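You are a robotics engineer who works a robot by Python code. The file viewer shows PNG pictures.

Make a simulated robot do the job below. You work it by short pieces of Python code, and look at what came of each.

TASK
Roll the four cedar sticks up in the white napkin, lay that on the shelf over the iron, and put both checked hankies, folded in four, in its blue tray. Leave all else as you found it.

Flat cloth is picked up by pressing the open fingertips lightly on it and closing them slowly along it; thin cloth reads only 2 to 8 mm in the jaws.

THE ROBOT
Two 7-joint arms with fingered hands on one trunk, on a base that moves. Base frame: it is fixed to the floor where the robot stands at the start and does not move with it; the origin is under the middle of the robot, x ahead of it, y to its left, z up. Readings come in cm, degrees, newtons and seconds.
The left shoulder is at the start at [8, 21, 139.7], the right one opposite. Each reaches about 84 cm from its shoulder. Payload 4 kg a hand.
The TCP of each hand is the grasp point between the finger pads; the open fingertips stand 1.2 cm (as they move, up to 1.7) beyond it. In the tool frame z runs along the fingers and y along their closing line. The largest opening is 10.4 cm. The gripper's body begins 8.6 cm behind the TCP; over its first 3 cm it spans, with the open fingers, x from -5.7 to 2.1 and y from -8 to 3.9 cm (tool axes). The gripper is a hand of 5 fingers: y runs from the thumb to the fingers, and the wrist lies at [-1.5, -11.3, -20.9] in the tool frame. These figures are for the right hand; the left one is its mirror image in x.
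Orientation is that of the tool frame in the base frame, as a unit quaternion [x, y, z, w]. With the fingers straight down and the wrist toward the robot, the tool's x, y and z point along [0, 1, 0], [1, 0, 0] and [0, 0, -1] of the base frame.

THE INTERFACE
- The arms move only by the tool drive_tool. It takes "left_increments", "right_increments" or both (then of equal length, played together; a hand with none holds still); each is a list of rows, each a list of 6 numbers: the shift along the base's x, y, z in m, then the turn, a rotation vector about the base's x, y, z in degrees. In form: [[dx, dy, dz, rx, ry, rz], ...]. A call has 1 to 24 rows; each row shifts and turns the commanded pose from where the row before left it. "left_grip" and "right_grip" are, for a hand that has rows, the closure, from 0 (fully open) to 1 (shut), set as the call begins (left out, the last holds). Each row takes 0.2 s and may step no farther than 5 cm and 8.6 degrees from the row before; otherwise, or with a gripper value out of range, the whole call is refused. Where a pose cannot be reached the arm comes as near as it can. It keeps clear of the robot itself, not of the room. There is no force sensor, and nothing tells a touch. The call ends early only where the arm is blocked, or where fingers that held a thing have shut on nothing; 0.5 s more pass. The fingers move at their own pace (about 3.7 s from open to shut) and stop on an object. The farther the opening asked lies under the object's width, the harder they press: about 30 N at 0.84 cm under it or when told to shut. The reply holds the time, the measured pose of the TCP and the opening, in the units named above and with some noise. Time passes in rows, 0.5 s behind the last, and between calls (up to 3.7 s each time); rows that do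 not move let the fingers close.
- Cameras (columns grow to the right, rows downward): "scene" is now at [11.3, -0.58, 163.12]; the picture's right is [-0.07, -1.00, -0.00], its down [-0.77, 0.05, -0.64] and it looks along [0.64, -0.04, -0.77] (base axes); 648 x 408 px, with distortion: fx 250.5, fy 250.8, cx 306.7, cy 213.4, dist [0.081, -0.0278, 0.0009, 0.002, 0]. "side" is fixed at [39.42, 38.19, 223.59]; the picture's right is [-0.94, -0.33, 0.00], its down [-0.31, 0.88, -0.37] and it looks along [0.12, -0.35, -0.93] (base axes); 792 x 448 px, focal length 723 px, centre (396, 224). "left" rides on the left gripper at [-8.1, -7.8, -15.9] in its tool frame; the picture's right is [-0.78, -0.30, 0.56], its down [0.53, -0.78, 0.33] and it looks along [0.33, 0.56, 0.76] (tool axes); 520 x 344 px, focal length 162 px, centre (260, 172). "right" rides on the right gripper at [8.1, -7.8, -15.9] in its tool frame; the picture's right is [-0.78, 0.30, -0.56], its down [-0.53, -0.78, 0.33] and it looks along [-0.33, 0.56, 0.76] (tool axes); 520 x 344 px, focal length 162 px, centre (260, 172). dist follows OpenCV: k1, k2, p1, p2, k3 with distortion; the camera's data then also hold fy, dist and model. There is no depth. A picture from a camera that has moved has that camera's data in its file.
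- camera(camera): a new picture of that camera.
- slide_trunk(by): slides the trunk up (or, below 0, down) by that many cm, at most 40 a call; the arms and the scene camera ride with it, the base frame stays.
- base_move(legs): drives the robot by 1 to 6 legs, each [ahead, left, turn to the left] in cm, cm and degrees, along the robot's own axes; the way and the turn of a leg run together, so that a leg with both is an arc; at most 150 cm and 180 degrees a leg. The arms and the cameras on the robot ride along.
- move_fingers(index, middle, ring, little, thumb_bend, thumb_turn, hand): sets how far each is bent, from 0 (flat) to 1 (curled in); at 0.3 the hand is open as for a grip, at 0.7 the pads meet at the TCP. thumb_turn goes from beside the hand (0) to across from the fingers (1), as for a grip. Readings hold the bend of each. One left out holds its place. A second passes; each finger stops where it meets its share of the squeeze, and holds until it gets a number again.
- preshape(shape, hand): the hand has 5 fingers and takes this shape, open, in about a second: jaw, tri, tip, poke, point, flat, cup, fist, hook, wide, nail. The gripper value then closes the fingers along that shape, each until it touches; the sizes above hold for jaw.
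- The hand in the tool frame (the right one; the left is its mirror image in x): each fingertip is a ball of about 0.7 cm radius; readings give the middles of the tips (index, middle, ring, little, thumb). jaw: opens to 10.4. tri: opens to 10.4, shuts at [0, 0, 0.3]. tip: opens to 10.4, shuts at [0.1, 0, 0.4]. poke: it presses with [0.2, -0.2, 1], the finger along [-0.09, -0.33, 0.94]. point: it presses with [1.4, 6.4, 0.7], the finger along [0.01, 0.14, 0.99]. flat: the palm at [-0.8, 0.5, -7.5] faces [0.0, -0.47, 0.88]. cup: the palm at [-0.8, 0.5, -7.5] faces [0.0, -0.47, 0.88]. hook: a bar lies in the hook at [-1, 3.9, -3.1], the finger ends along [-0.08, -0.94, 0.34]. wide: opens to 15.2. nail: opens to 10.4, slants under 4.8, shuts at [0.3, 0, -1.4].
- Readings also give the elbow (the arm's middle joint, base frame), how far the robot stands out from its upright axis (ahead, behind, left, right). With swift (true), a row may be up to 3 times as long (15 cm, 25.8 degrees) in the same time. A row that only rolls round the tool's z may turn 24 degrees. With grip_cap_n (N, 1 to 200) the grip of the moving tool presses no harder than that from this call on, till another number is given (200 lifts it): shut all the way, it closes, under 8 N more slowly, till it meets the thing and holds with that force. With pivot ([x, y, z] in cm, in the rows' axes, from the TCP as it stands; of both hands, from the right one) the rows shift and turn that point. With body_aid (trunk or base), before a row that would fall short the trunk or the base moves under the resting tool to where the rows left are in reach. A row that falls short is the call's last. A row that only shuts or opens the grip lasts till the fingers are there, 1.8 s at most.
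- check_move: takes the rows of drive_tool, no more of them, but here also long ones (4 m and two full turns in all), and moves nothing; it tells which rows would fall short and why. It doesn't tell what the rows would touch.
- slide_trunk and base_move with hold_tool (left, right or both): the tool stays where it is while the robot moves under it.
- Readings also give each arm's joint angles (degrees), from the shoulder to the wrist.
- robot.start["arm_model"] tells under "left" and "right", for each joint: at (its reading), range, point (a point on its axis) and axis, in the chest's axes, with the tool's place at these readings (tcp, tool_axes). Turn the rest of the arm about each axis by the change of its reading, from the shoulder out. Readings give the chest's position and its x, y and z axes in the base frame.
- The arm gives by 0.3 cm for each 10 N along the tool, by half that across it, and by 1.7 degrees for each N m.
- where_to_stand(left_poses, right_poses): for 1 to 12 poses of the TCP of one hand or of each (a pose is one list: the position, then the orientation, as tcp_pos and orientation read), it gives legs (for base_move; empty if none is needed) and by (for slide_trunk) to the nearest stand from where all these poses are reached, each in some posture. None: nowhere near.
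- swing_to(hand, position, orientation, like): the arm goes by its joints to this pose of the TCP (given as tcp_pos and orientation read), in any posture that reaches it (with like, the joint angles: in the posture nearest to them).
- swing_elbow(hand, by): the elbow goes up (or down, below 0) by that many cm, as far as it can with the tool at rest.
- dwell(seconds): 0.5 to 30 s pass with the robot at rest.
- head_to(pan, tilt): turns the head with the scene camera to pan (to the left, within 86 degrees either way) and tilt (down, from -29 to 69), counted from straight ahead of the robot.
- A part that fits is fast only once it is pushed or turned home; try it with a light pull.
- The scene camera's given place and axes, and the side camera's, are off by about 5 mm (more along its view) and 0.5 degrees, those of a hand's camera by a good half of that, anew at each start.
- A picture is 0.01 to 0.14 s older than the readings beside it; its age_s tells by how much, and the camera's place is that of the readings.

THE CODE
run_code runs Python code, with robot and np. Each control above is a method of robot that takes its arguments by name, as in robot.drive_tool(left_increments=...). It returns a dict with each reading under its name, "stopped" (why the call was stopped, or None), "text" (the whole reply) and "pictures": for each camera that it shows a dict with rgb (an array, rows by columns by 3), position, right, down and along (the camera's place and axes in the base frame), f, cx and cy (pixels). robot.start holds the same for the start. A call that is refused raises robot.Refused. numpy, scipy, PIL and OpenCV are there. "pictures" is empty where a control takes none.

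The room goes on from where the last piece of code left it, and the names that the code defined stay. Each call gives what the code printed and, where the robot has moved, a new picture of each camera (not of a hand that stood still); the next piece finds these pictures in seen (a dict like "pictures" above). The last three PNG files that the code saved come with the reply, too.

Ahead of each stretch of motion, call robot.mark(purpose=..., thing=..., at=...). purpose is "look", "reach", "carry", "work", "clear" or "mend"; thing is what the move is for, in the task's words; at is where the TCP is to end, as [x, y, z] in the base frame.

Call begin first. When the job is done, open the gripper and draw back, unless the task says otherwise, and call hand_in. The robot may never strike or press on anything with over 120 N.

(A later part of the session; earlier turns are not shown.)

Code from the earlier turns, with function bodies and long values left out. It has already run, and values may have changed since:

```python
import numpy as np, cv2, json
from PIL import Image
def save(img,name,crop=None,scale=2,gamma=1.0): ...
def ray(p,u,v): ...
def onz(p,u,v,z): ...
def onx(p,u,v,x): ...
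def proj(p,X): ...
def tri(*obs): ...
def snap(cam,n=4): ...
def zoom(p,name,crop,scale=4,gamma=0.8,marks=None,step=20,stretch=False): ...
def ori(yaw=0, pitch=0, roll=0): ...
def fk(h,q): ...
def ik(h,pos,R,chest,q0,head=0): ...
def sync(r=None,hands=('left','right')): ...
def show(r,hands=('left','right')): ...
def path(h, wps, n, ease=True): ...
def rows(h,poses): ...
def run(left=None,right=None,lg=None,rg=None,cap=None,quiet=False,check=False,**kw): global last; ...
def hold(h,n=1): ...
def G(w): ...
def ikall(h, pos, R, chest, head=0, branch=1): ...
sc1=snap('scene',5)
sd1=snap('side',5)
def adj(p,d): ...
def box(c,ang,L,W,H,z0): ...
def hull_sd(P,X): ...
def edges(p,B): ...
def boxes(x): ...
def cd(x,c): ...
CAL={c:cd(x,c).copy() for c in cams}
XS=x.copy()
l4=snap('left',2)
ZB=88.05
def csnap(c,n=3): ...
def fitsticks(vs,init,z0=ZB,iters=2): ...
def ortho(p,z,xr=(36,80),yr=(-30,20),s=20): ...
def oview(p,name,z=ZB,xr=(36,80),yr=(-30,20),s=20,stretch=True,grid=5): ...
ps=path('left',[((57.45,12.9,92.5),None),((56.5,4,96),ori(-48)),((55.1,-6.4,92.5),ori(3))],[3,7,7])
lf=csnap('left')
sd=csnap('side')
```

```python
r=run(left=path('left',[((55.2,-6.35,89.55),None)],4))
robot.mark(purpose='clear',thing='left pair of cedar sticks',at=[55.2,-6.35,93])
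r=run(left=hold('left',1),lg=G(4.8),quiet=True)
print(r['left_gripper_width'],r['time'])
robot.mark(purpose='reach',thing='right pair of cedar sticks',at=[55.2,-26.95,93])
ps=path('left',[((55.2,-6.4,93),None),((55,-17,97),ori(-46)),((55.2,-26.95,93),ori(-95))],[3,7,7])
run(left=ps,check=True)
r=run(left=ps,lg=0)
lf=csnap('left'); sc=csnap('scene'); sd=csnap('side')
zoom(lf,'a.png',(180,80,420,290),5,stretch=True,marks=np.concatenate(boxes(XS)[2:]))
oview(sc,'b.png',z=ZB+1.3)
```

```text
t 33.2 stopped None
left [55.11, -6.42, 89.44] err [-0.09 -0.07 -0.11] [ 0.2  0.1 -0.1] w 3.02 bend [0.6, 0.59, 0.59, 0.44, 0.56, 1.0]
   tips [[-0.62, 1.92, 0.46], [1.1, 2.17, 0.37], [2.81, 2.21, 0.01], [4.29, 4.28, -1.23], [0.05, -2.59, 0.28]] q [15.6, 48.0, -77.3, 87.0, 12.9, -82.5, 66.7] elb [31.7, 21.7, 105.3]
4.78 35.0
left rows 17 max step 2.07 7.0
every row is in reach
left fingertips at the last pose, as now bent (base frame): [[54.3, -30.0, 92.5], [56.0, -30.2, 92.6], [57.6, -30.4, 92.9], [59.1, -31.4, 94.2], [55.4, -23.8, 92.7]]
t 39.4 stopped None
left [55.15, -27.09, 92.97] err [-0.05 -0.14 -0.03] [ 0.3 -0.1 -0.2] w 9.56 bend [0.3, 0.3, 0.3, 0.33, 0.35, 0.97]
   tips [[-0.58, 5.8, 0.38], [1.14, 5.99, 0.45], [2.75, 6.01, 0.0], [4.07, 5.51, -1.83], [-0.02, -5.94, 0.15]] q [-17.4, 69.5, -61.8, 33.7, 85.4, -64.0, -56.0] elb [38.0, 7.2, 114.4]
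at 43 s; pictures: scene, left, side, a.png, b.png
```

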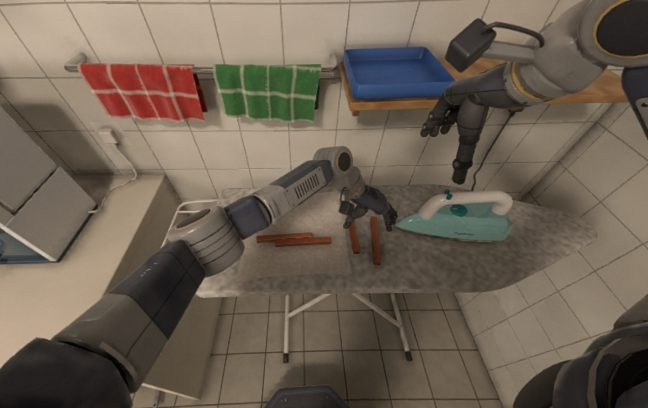

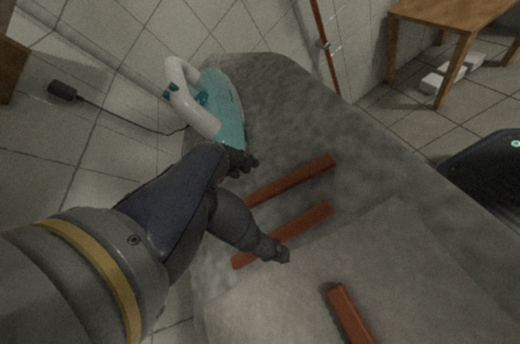

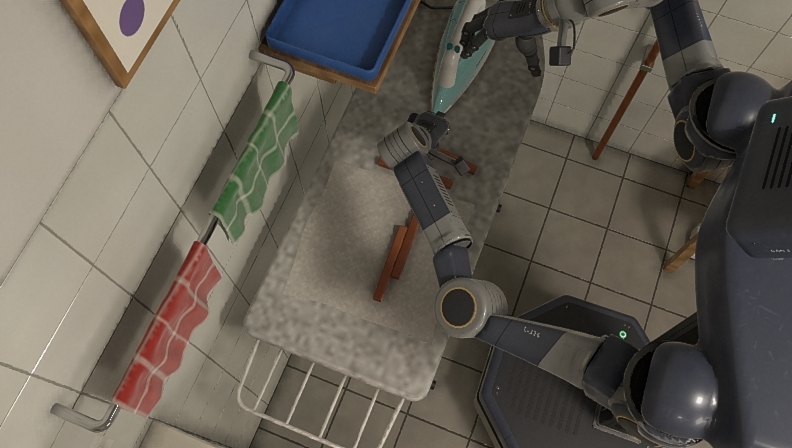

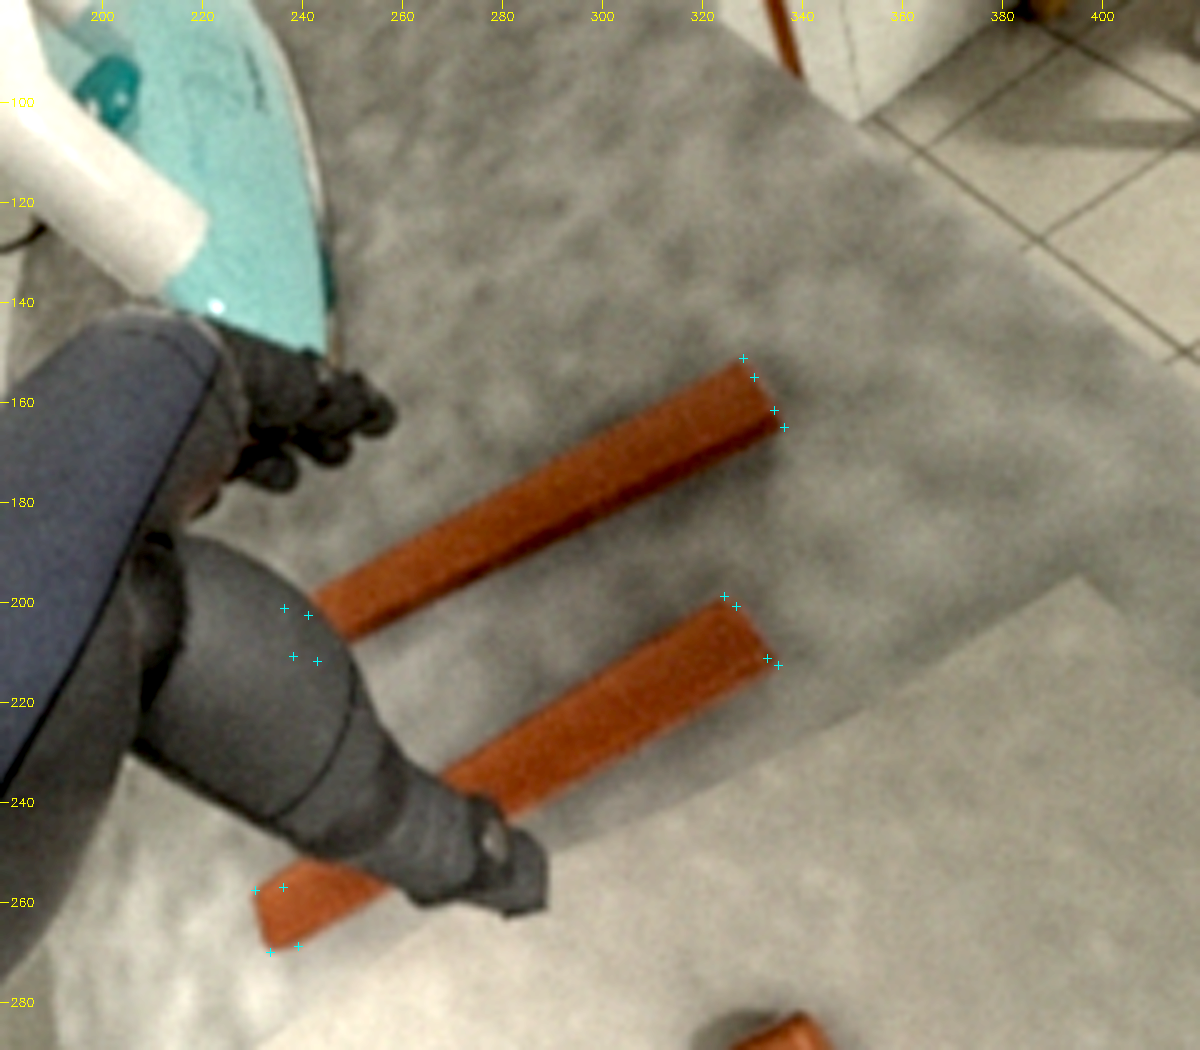

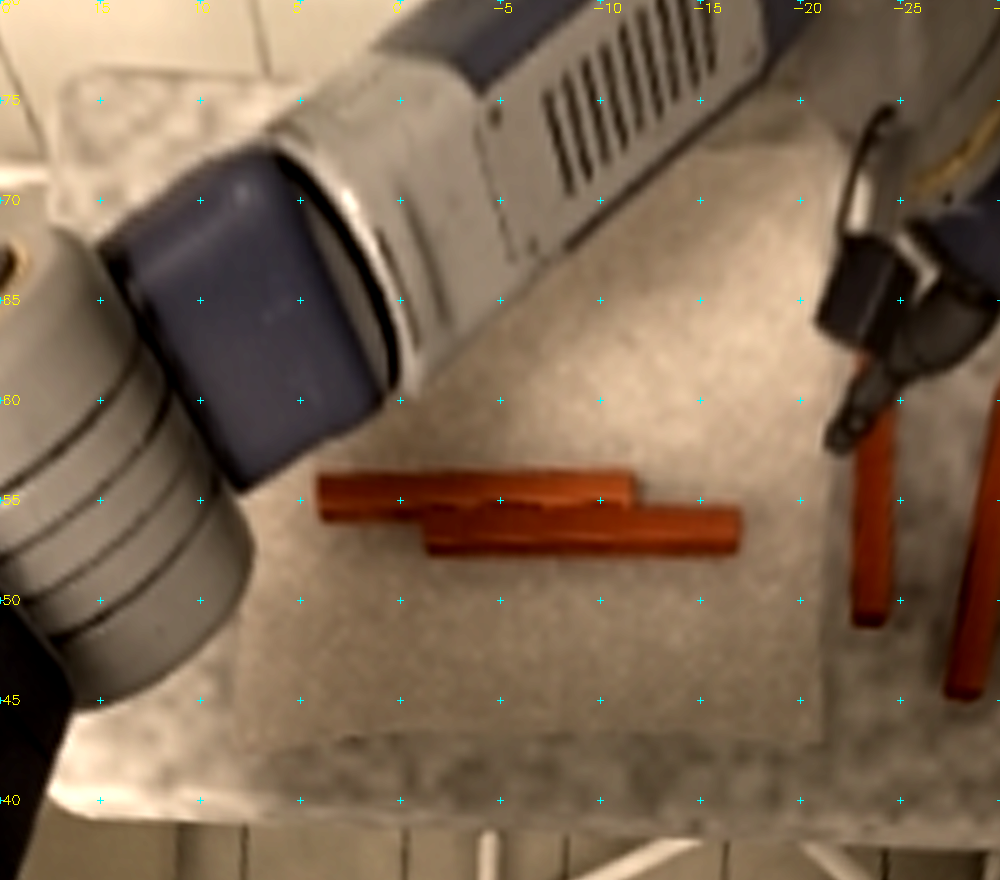

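```python
robot.mark(purpose='reach',thing='right pair of cedar sticks',at=[55.2,-26.9,89.3])
r=run(left=path('left',[((55.2,-26.85,89.6),None)],4),quiet=True); print(r['left_gripper_width'])
r=run(left=path('left',[((55.2,-26.85,89.55),None),((55.2,-26.85,89.3),None),(None,None)],[4,3,8]),lg=1.0,cap=10)
lf=csnap('left'); sc=csnap('scene'); sd=csnap('side')
zoom(lf,'a.png',(180,80,420,290),5,stretch=True)
oview(lf,'b.png',z=ZB+1.18,xr=(42,70),yr=(-38,-14),s=30)
oview(sd,'c.png',z=ZB+1.3,yr=(-36,14))
```

```text
9.56
t 53.1 stopped None
left [55.13, -26.97, 89.49] err [-0.07 -0.12  0.19] [ 0.2 -0.1 -0. ] w 3.08 bend [0.61, 0.62, 0.64, 0.44, 0.55, 1.0]
   tips [[-0.58, 1.87, 0.34], [1.18, 1.86, 0.46], [2.83, 1.65, 0.03], [4.32, 4.25, -1.2], [-0.02, -2.74, 0.31]] q [-19.5, 67.0, -60.5, 28.9, 85.4, -61.3, -60.6] elb [37.2, 6.4, 113.1]
at 57 s; pictures: scene, left, side, a.png, b.png, c.png
```

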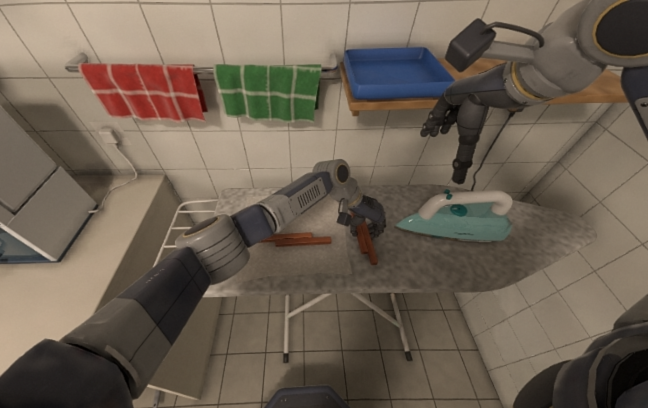

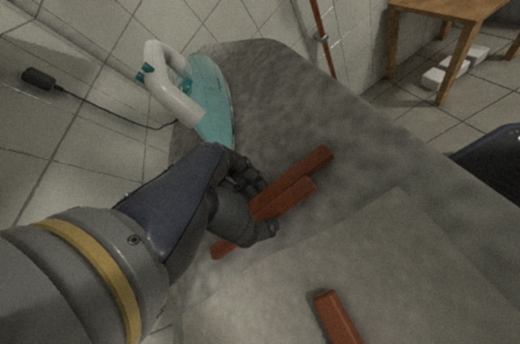

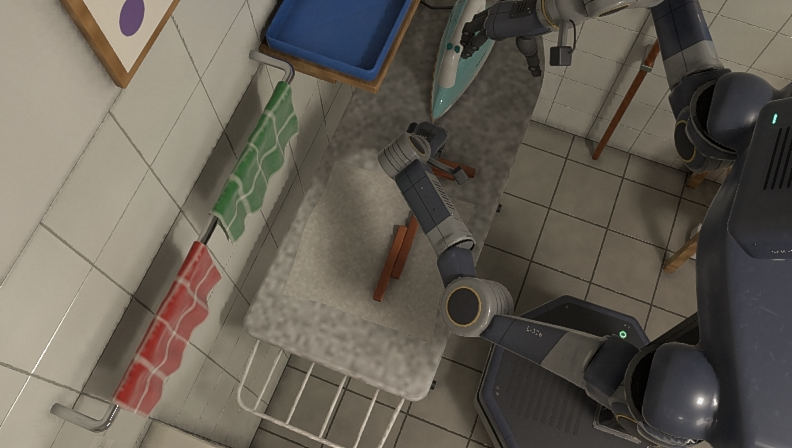

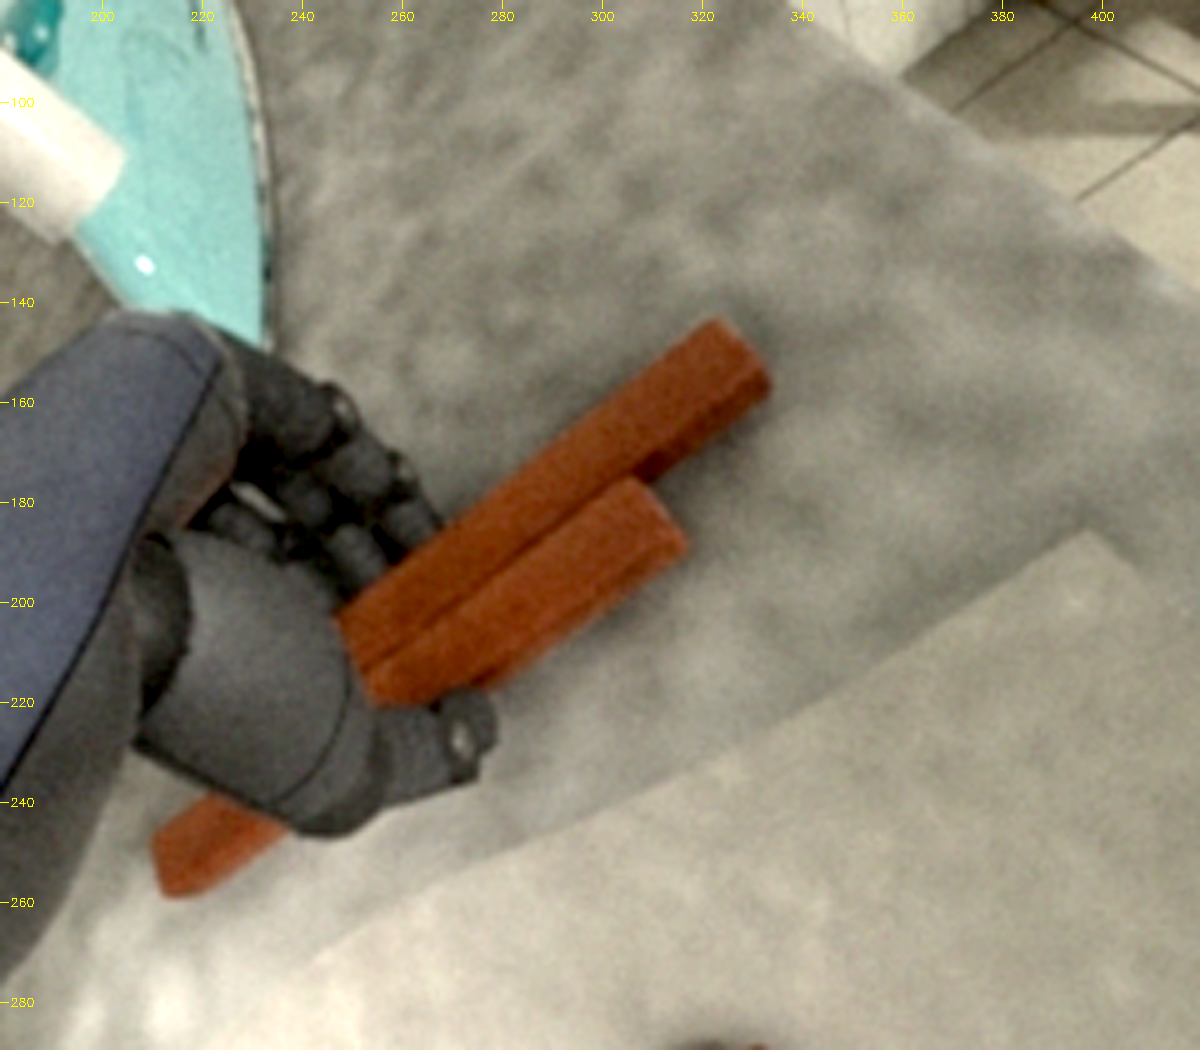

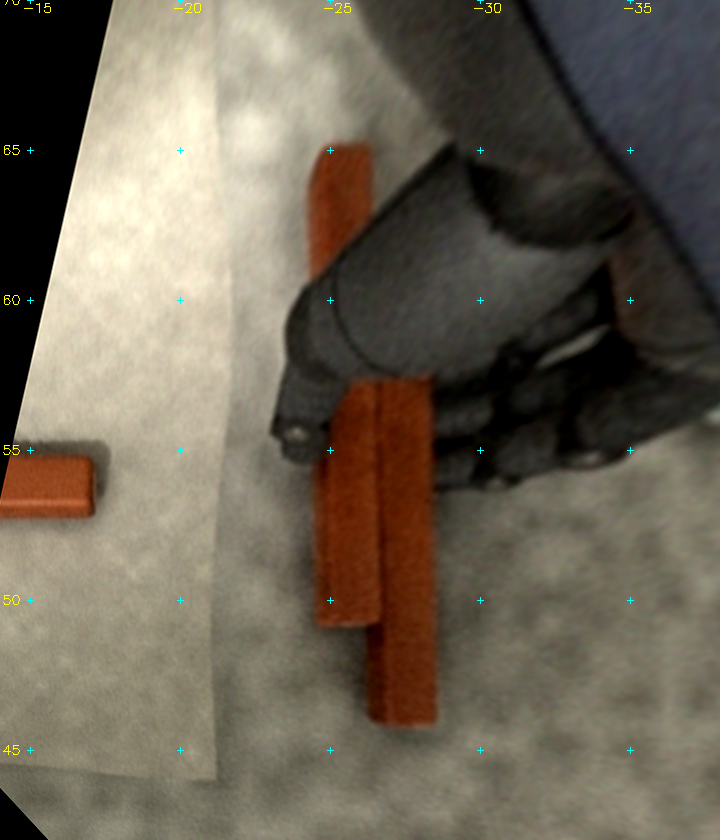

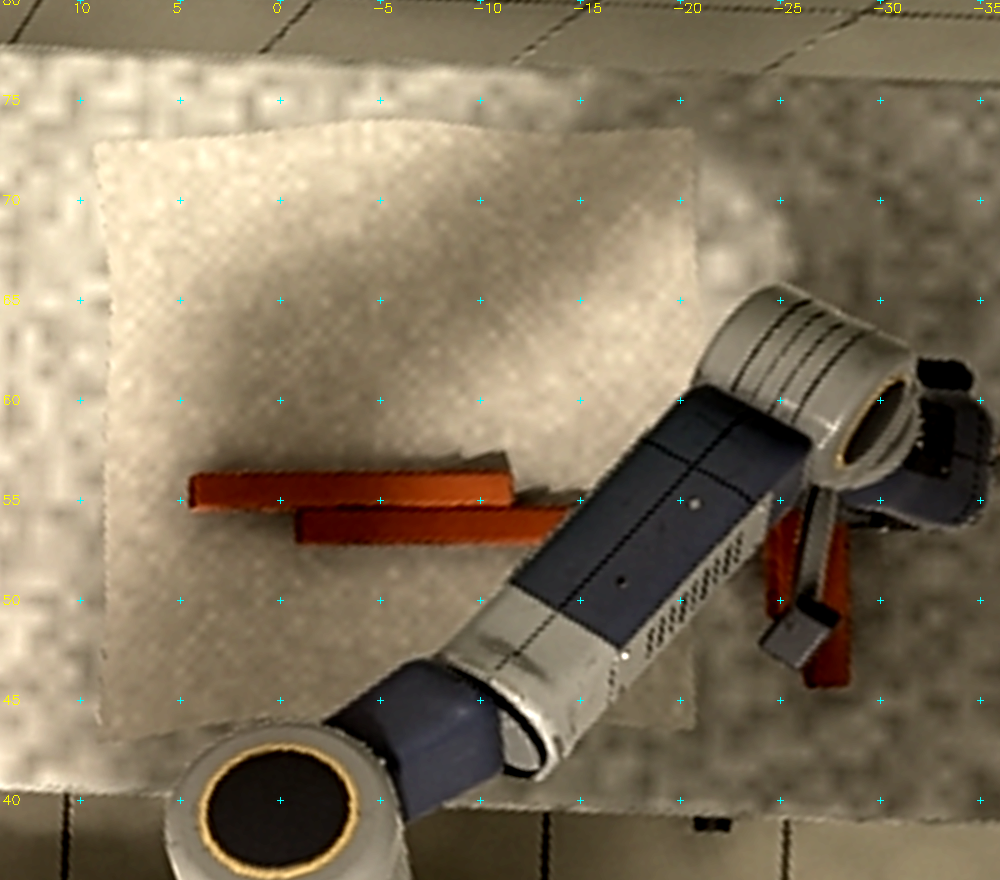

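```python
robot.mark(purpose='carry',thing='right pair of cedar sticks onto the white napkin',at=[55.1,-6.55,91.0])
ps=path('left',[((55.2,-26.8,93),None),((55,-17,96.5),ori(-50)),((55.15,-6.55,92.6),ori(-5.3))],[3,7,7])
r=run(left=ps)
lf=csnap('left'); sc=csnap('scene'); sd=csnap('side')
zoom(lf,'a.png',(180,100,420,290),5,stretch=True)
a=oview(sd,None,z=92.6-89.49+88.3+1.2,xr=(48,62),yr=(-22,10),s=35); b=oview(sd,None,z=89.65,xr=(48,62),yr=(-22,10),s=35)
Image.fromarray(np.vstack([a,b])).save('b.png')
```

```text
t 61.2 stopped None
left [55.01, -6.57, 92.52] err [-0.14 -0.02 -0.08] [-0.  -0.2 -0.1] w 3.1 bend [0.61, 0.62, 0.63, 0.44, 0.55, 1.0]
   tips [[-0.58, 1.87, 0.34], [0.96, 1.73, 0.36], [2.83, 1.65, 0.03], [4.35, 4.24, -1.33], [-0.02, -2.74, 0.31]] q [18.9, 52.5, -78.6, 91.3, 20.1, -80.6, 59.8] elb [32.7, 23.4, 107.2]
at 65 s; pictures: scene, left, side, a.png, b.png
```

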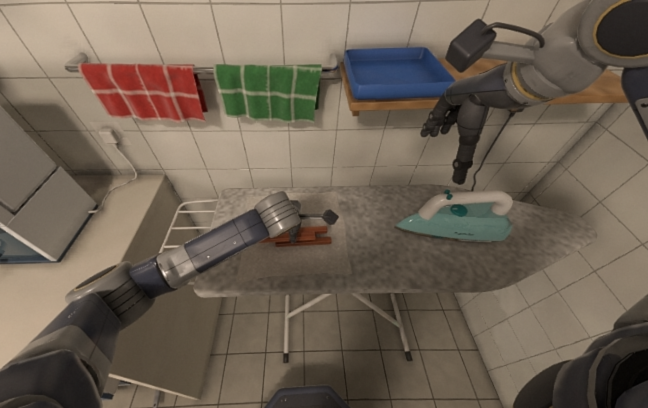

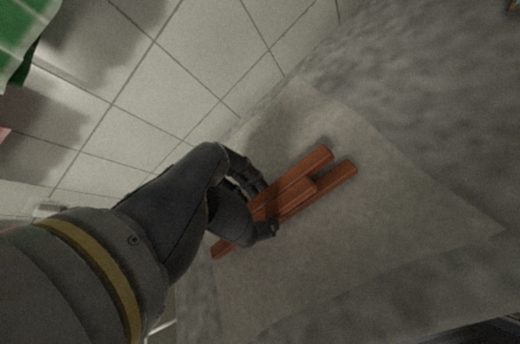

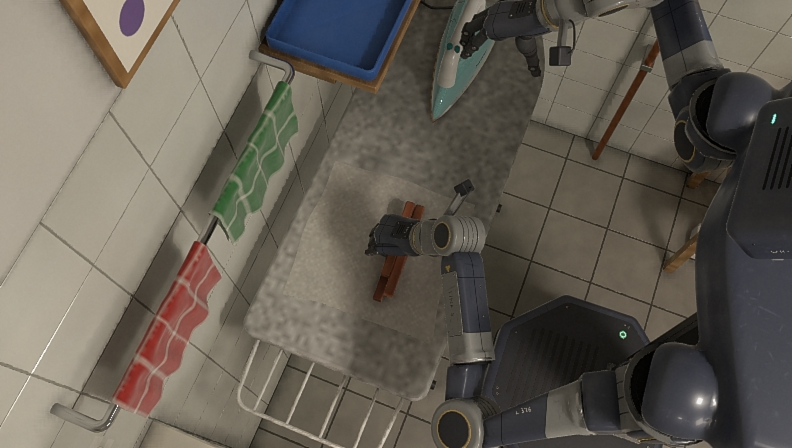

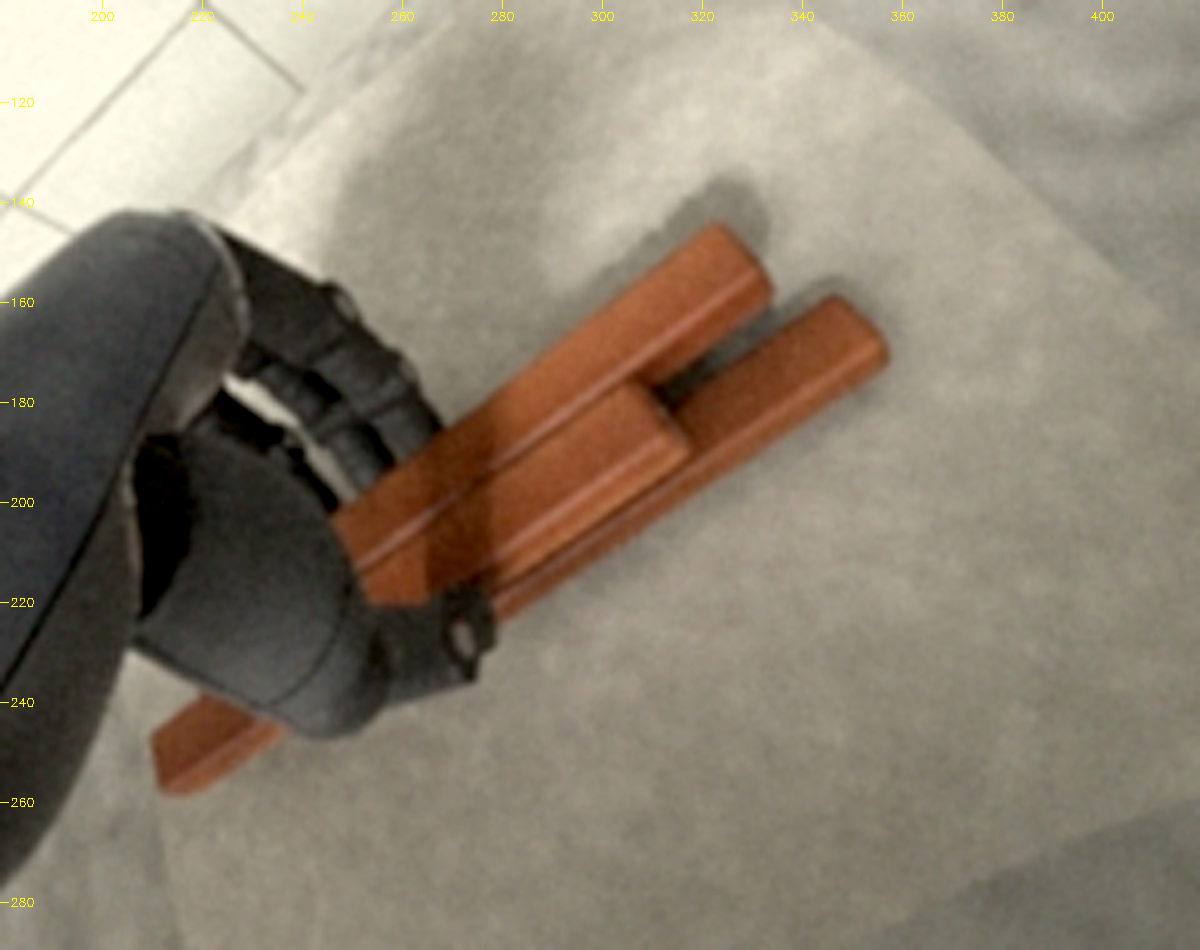

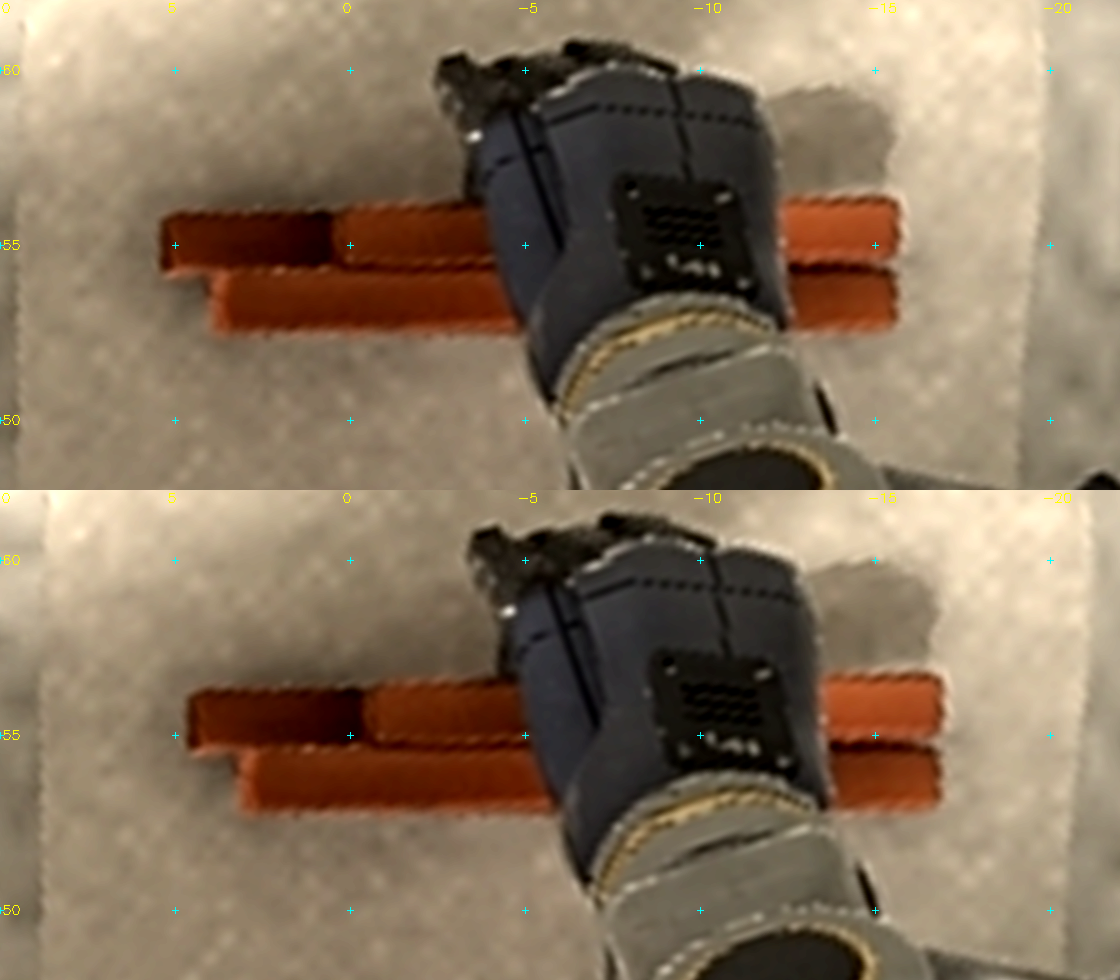

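```python
r=run(left=path('left',[((55.42,-6.6,90.9),None)],4))
robot.mark(purpose='clear',thing='cedar sticks',at=[55.4,-6.6,94])
r=run(left=hold('left',1),lg=G(4.6),quiet=True); print(r['left_gripper_width'],r['left_tcp_pos'])
lf=csnap('left'); zoom(lf,'a.png',(180,100,420,290),5,stretch=True)
for yaw in (0,8):
  for pit in (-45,-60):
    L=[(np.array(p),ori(-yaw,q)) for p,q in [((54,-3,96),0),((46,6.3,93),0),((46,6.3,89.2),0),((48,6.3,89.2),0),((50,6.3,93),pit/2),((55,6.3,93),pit),((59,6.3,95),pit)]]
    Rr=[(np.array(p),ori(yaw,q)) for p,q in [((46,-27,110),0),((46,-18.8,93),0),((46,-18.8,89.2),0),((48,-18.8,89.2),0),((50,-18.8,93),pit/2),((55,-18.8,93),pit),((59,-18.8,95),pit)]]
    print(yaw,pit); run(left=L,right=Rr,check=True)
```

```text
t 67.9 stopped None
left [55.29, -6.6, 91.08] err [-0.13  0.    0.18] [-0.1 -0.2  0. ] w 3.13 bend [0.61, 0.62, 0.63, 0.44, 0.55, 1.0]
   tips [[-0.55, 1.88, 0.43], [0.96, 1.73, 0.36], [2.83, 1.65, 0.03], [4.35, 4.24, -1.33], [-0.02, -2.74, 0.31]] q [18.9, 51.1, -79.2, 89.3, 18.7, -78.2, 59.7] elb [32.2, 23.2, 106.6]
4.67 [55.28, -6.58, 90.83]
0 -45
left rows 7 max step 12.63 22.5
right rows 7 max step 18.87 22.5
every row is in reach
left fingertips at the last pose, as now bent (base frame): [[60.7, 5.8, 92.6], [60.8, 7.4, 92.6], [61.0, 9.1, 92.8], [62.1, 10.5, 93.3], [56.5, 6.3, 96.9]]
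right fingertips at the last pose, as now bent (base frame): [[62.8, -18.3, 90.6], [62.8, -20.0, 90.5], [63.1, -21.7, 90.8], [64.3, -23.2, 92.3], [54.6, -18.8, 99.0]]
0 -60
left rows 7 max step 12.63 30.0
right rows 7 max step 18.87 30.0
left hand would fall short: row 7 (row 7: joint 4 at its end (1 is at the shoulder); short by 1.8 cm and 0.0 degrees; no clear posture reaches the last pose from here; it does with the base 10.0 cm ahead and 0.0 to the left; it does with the tool turned by [0.0, -15.0, 0.0] degrees about the base axes; with body_aid the robot looks for a place from which the rows are in reach)
right hand would fall short: row 7 (row 7: joint 4, 7 at its end (1 is at the shoulder); short by 2.4 cm and 0.0 degrees; no clear posture reaches the last pose from here; it does with the base 10.0 cm ahead and 0.0 to the left; it does with the tool turned by [11.0, -21.0, -18.0] degrees about the base axes; with body_aid the robot looks for a place from which the rows are in reach)
left fingertips at the last pose, as now bent (base frame): [[60.0, 5.8, 92.2], [60.1, 7.4, 92.2], [60.3, 9.1, 92.3], [61.6, 10.5, 92.6], [57.1, 6.3, 97.5]]
right fingertips at the last pose, as now bent (base frame): [[61.5, -18.3, 89.8], [61.5, -20.0, 89.6], [61.8, -21.7, 89.8], [63.4, -23.2, 91.0], [55.8, -18.8, 100.0]]
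8 -45
left rows 7 max step 12.63 22.5
right rows 7 max step 18.87 22.5
every row is in reach
left fingertips at the last pose, as now bent (base frame): [[60.6, 5.5, 92.6], [60.9, 7.1, 92.6], [61.4, 8.8, 92.8], [62.7, 10.0, 93.3], [56.6, 6.6, 96.9]]
right fingertips at the last pose, as now bent (base frame): [[62.7, -17.7, 90.6], [62.9, -19.4, 90.5], [63.4, -21.0, 90.8], [64.8, -22.4, 92.3], [54.6, -19.4, 99.0]]
8 -60
left rows 7 max step 12.63 30.0
right rows 7 max step 18.87 30.0
left hand would fall short: row 7 (row 7: joint 4 at its end (1 is at the shoulder); short by 2.2 cm and 0.0 degrees; no clear posture reaches the last pose from here; it does with the base 10.0 cm ahead and 0.0 to the left; it does with the tool turned by [-2.0, -15.0, 0.0] degrees about the base axes; with body_aid the robot looks for a place from which the rows are in reach)
right hand would fall short: row 7 (row 7: joint 7 at its end (1 is at the shoulder); short by 3.5 cm and 0.0 degrees; no clear posture reaches the last pose from here; it does with the base 10.0 cm ahead and 0.0 to the left; it does with the tool turned by [13.0, -20.0, -18.0] degrees about the base axes; with body_aid the robot looks for a place from which the rows are in reach)
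left fingertips at the last pose, as now bent (base frame): [[60.0, 5.6, 92.2], [60.2, 7.2, 92.2], [60.7, 8.9, 92.3], [62.1, 10.1, 92.6], [57.1, 6.5, 97.5]]
right fingertips at the last pose, as now bent (base frame): [[61.4, -17.9, 89.8], [61.6, -19.6, 89.6], [62.2, -21.2, 89.8], [63.9, -22.5, 91.0], [55.8, -19.3, 100.0]]
at 70 s; pictures: scene, left, side, a.png
```

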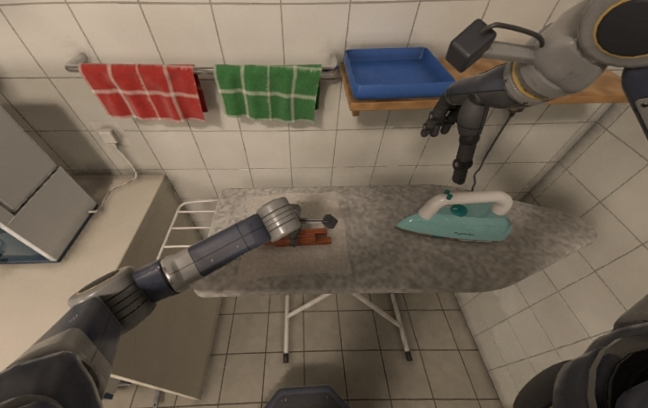

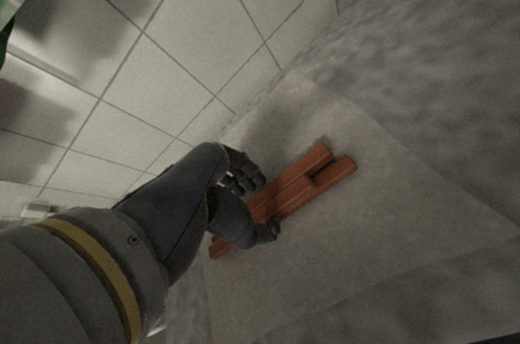

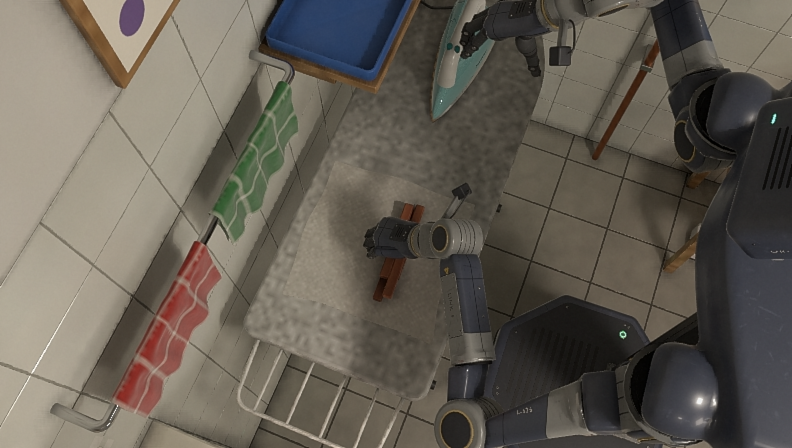

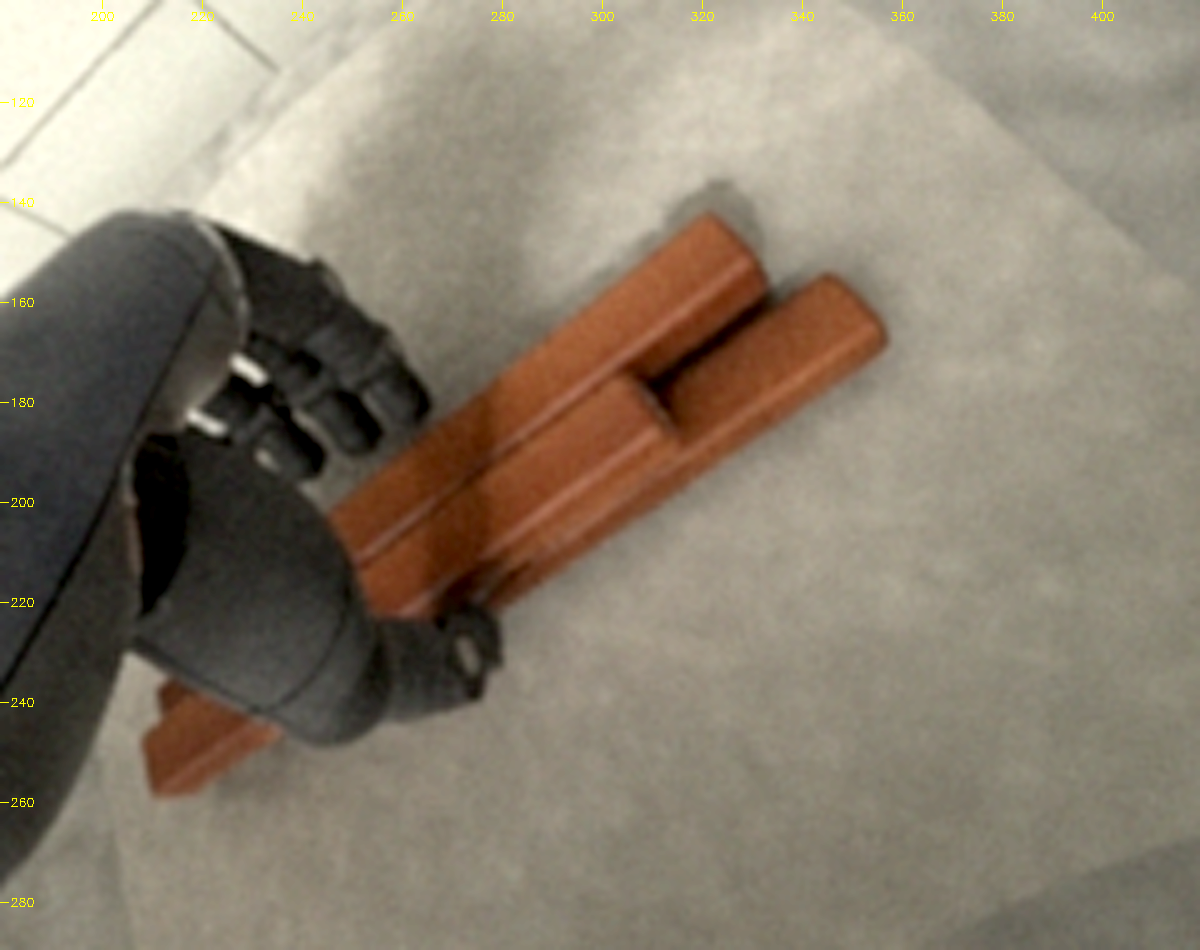

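```python
robot.mark(purpose='reach',thing='near edge of the white napkin',at=[46.1,6.3,89.5])
L=path('left',[((55.3,-6.5,94.5),None),((50,2,96),ori(-4)),((46.1,6.3,94),ori(-4)),((46.1,6.3,91.5),None)],[3,4,4,3])
Rr=path('right',[((46.5,-23,105),ori(3)),((46.65,-18.8,91.5),ori(4))],[8,6])
run(left=L,right=Rr,check=True)
r=run(left=L[:3],right=Rr[:3],quiet=True,rg=G(3.2)) if False else None
# the left fingers keep their opening until they are clear of the stack
r=run(left=L,right=Rr,rg=G(3.2))
lf=csnap('left'); rt=csnap('right'); sc=csnap('scene'); sd=csnap('side')
a=oview(lf,None,z=88.3,xr=(38,60),yr=(-10,14),s=25); b=oview(rt,None,z=88.3,xr=(38,60),yr=(-26,-2),s=25)
Image.fromarray(np.hstack([a,b])).save('a.png')
oview(sd,'b.png',z=88.3)
```

```text
left rows 14 max step 3.32 0.33
right rows 14 max step 2.73 0.4
every row is in reach
left fingertips at the last pose, as now bent (base frame): [[48.9, 5.6, 91.0], [49.1, 7.1, 91.0], [49.2, 8.8, 91.3], [49.7, 10.2, 92.5], [42.9, 6.5, 91.1]]
right fingertips at the last pose, as now bent (base frame): [[52.3, -17.8, 91.2], [52.5, -19.5, 91.1], [52.6, -21.2, 91.5], [52.5, -22.7, 93.4], [40.7, -19.2, 91.3]]
t 73.5 stopped None
left [46.08, 6.21, 91.49] err [-0.02 -0.09 -0.01] [0.  0.3 0.1] w 4.64 bend [0.53, 0.52, 0.52, 0.52, 0.51, 1.0]
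   tips [[-0.48, 2.89, 0.37], [1.08, 3.04, 0.4], [2.8, 2.94, 0.1], [4.29, 3.24, -1.23], [-0.1, -3.07, 0.31]] q [60.8, 42.9, -99.6, 117.5, 15.4, -79.9, 50.3] elb [19.4, 32.9, 104.0]
right [46.58, -18.87, 91.49] err [-0.07 -0.07 -0.01] [ 0.  -0.2 -0.2] w 3.13 bend [0.57, 0.58, 0.58, 0.58, 0.58, 1.0]
   tips [[0.63, 2.26, 0.43], [-1.06, 2.33, 0.47], [-2.71, 2.38, 0.05], [-4.27, 2.45, -1.18], [-0.07, -2.42, 0.24]] q [49.3, 64.6, -108.1, 115.8, -156.3, 73.6, -105.9] elb [27.2, -50.1, 113.5]
at 74 s; pictures: scene, right, left, side, a.png, b.png
```

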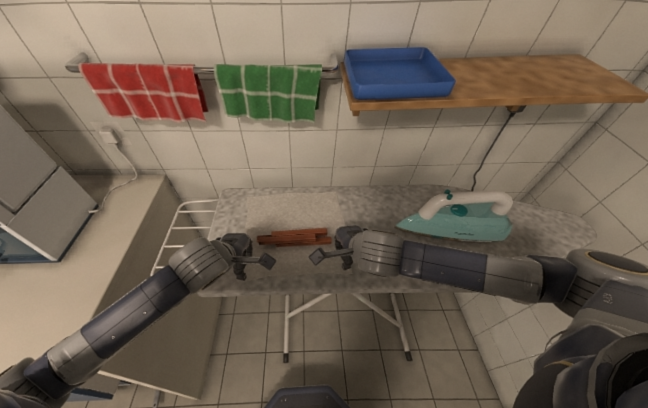

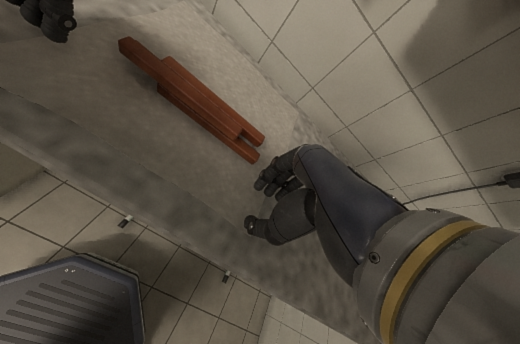

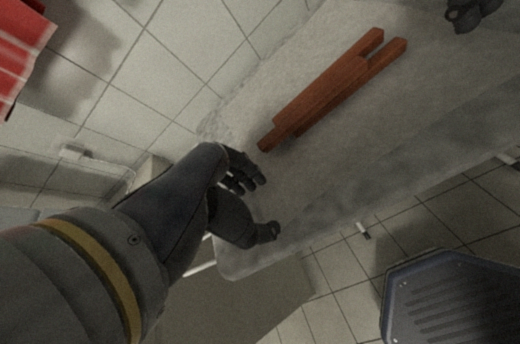

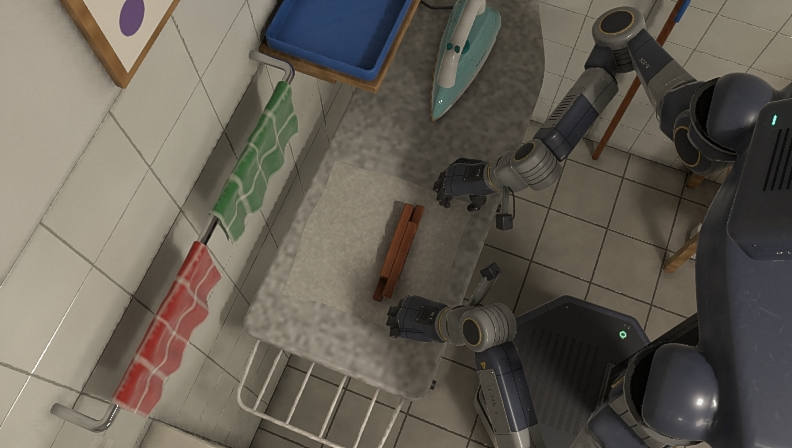

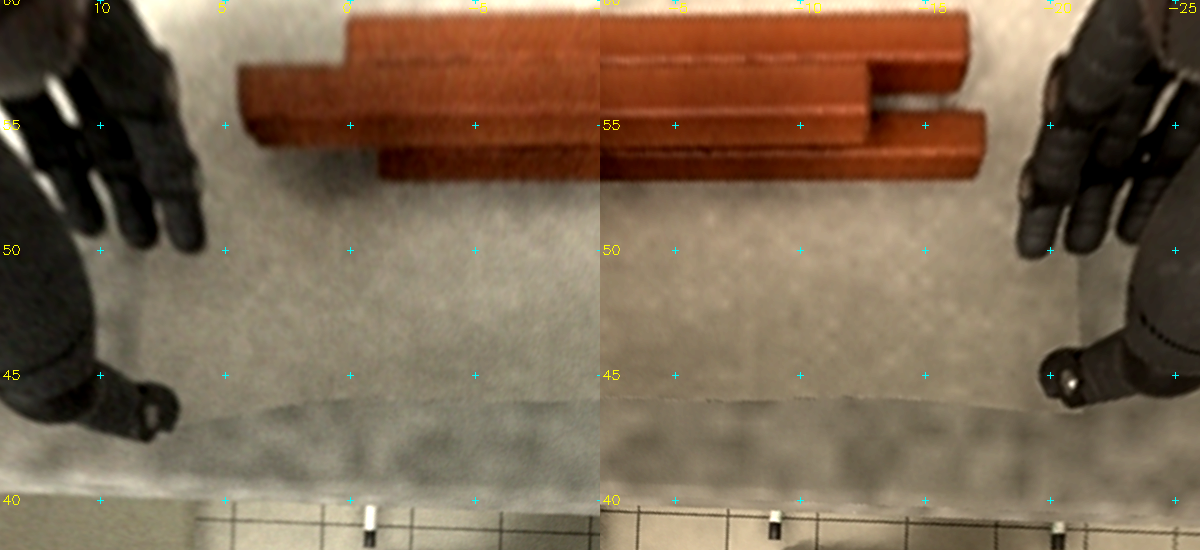

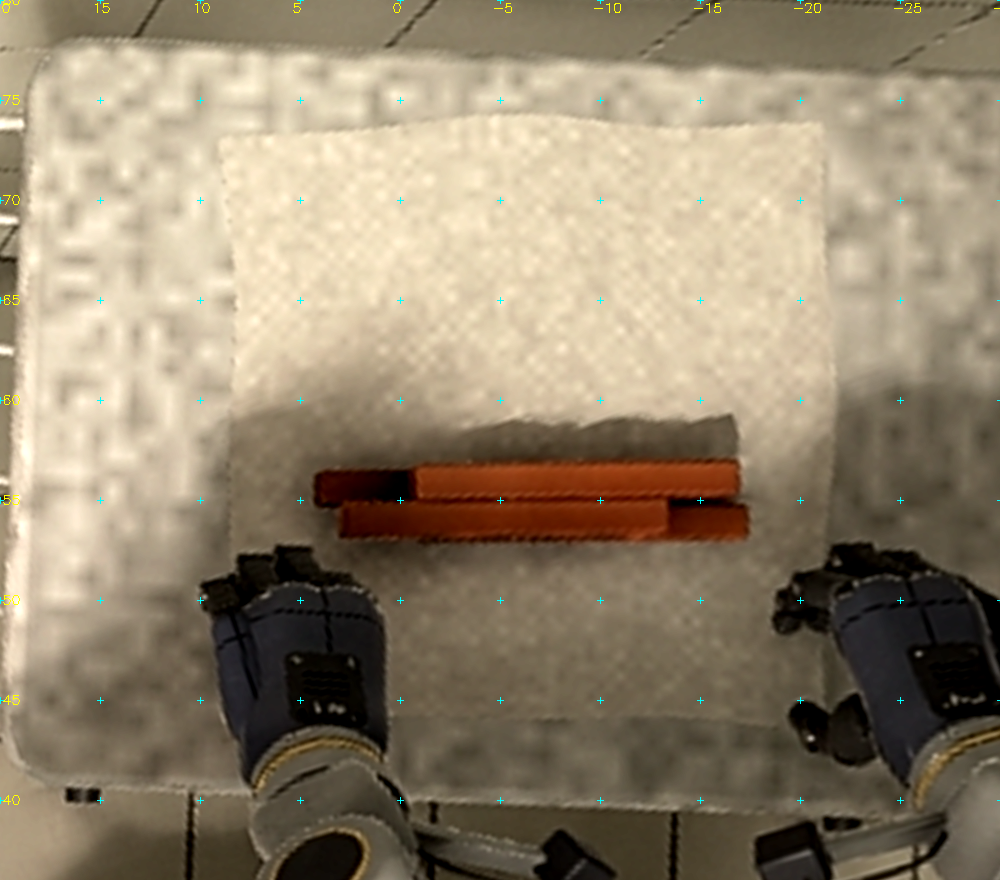

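```python
L=path('left',[((46.15,6.3,89.25),ori(-4,2))],4); Rr=path('right',[((46.75,-18.75,89.25),ori(4,2))],4)
r=run(left=L,right=Rr,lg=G(3.2))
```

```text
t 74.8 stopped None
left [46.1, 6.28, 89.27] err [-0.05 -0.02  0.02] [-0.   0.1  0.2] w 3.0 bend [0.57, 0.58, 0.58, 0.58, 0.58, 1.0]
   tips [[-0.61, 2.31, 0.38], [1.05, 2.33, 0.33], [2.8, 2.3, 0.03], [4.24, 2.53, -1.18], [0.02, -2.32, 0.36]] q [65.4, 40.9, -106.4, 115.9, 9.6, -74.2, 51.6] elb [17.7, 33.0, 103.5]
right [46.63, -18.78, 89.26] err [-0.12 -0.03  0.01] [ 0.1  0.4 -0.2] w 3.13 bend [0.57, 0.58, 0.58, 0.58, 0.58, 1.0]
   tips [[0.63, 2.26, 0.43], [-1.06, 2.33, 0.47], [-2.71, 2.38, 0.05], [-4.27, 2.45, -1.18], [-0.07, -2.42, 0.24]] q [50.3, 62.1, -112.6, 113.9, -162.5, 70.4, -103.6] elb [26.5, -50.0, 112.4]
at 75 s; pictures: scene, right, left, side
```

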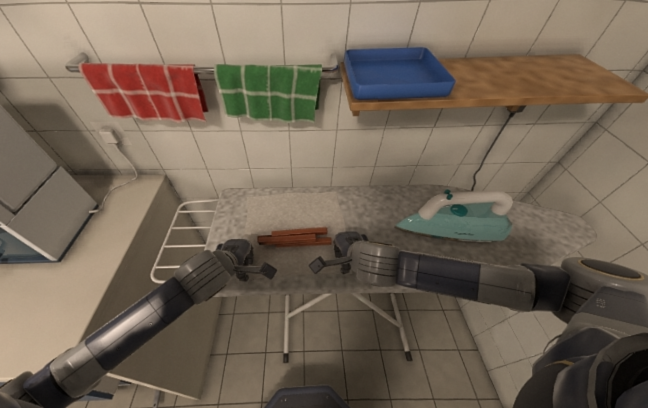

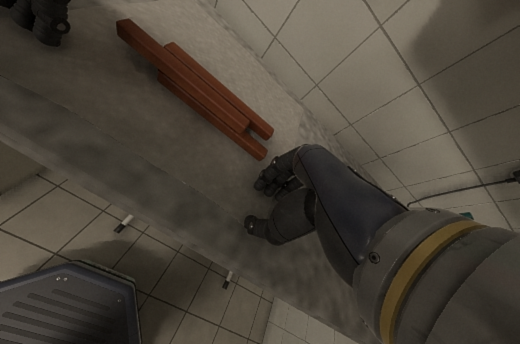

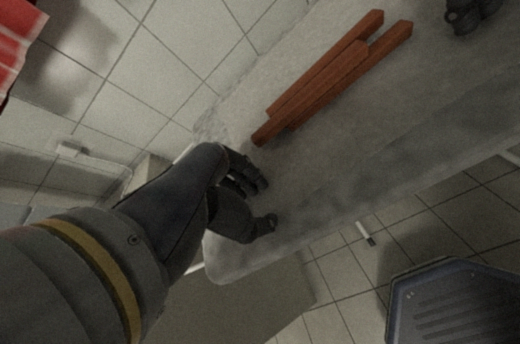

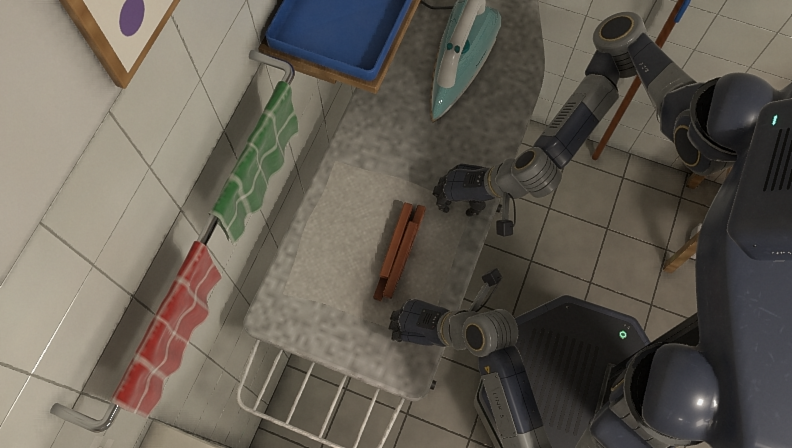

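```python
L=path('left',[((46.15,6.3,89.0),None)],1); Rr=path('right',[((46.75,-18.75,89.0),None)],1)
r=run(left=L,right=Rr)
lf=csnap('left'); rt=csnap('right')
zoom(lf,'a.png',(210,140,330,260),7,stretch=True); zoom(rt,'b.png',(190,140,310,260),7,stretch=True)
```

```text
t 75.5 stopped None
left [46.09, 6.25, 89.22] err [-0.06 -0.05  0.22] [0.1 0.2 0.1] w 3.19 bend [0.57, 0.58, 0.58, 0.58, 0.57, 1.0]
   tips [[-0.61, 2.31, 0.38], [1.05, 2.33, 0.33], [2.8, 2.3, 0.03], [4.24, 2.53, -1.18], [0.02, -2.32, 0.36]] q [65.4, 40.9, -106.4, 115.7, 9.6, -74.0, 51.6] elb [17.7, 33.0, 103.5]
right [46.62, -18.77, 89.23] err [-0.13 -0.02  0.23] [ 0.2  0.5 -0.1] w 3.16 bend [0.57, 0.58, 0.58, 0.58, 0.58, 1.0]
   tips [[0.63, 2.26, 0.43], [-1.06, 2.33, 0.47], [-2.71, 2.38, 0.05], [-4.27, 2.45, -1.18], [-0.07, -2.42, 0.24]] q [50.3, 62.1, -112.6, 113.7, -162.3, 70.3, -103.6] elb [26.6, -49.9, 112.4]
at 75 s; pictures: scene, side, a.png, b.png
```

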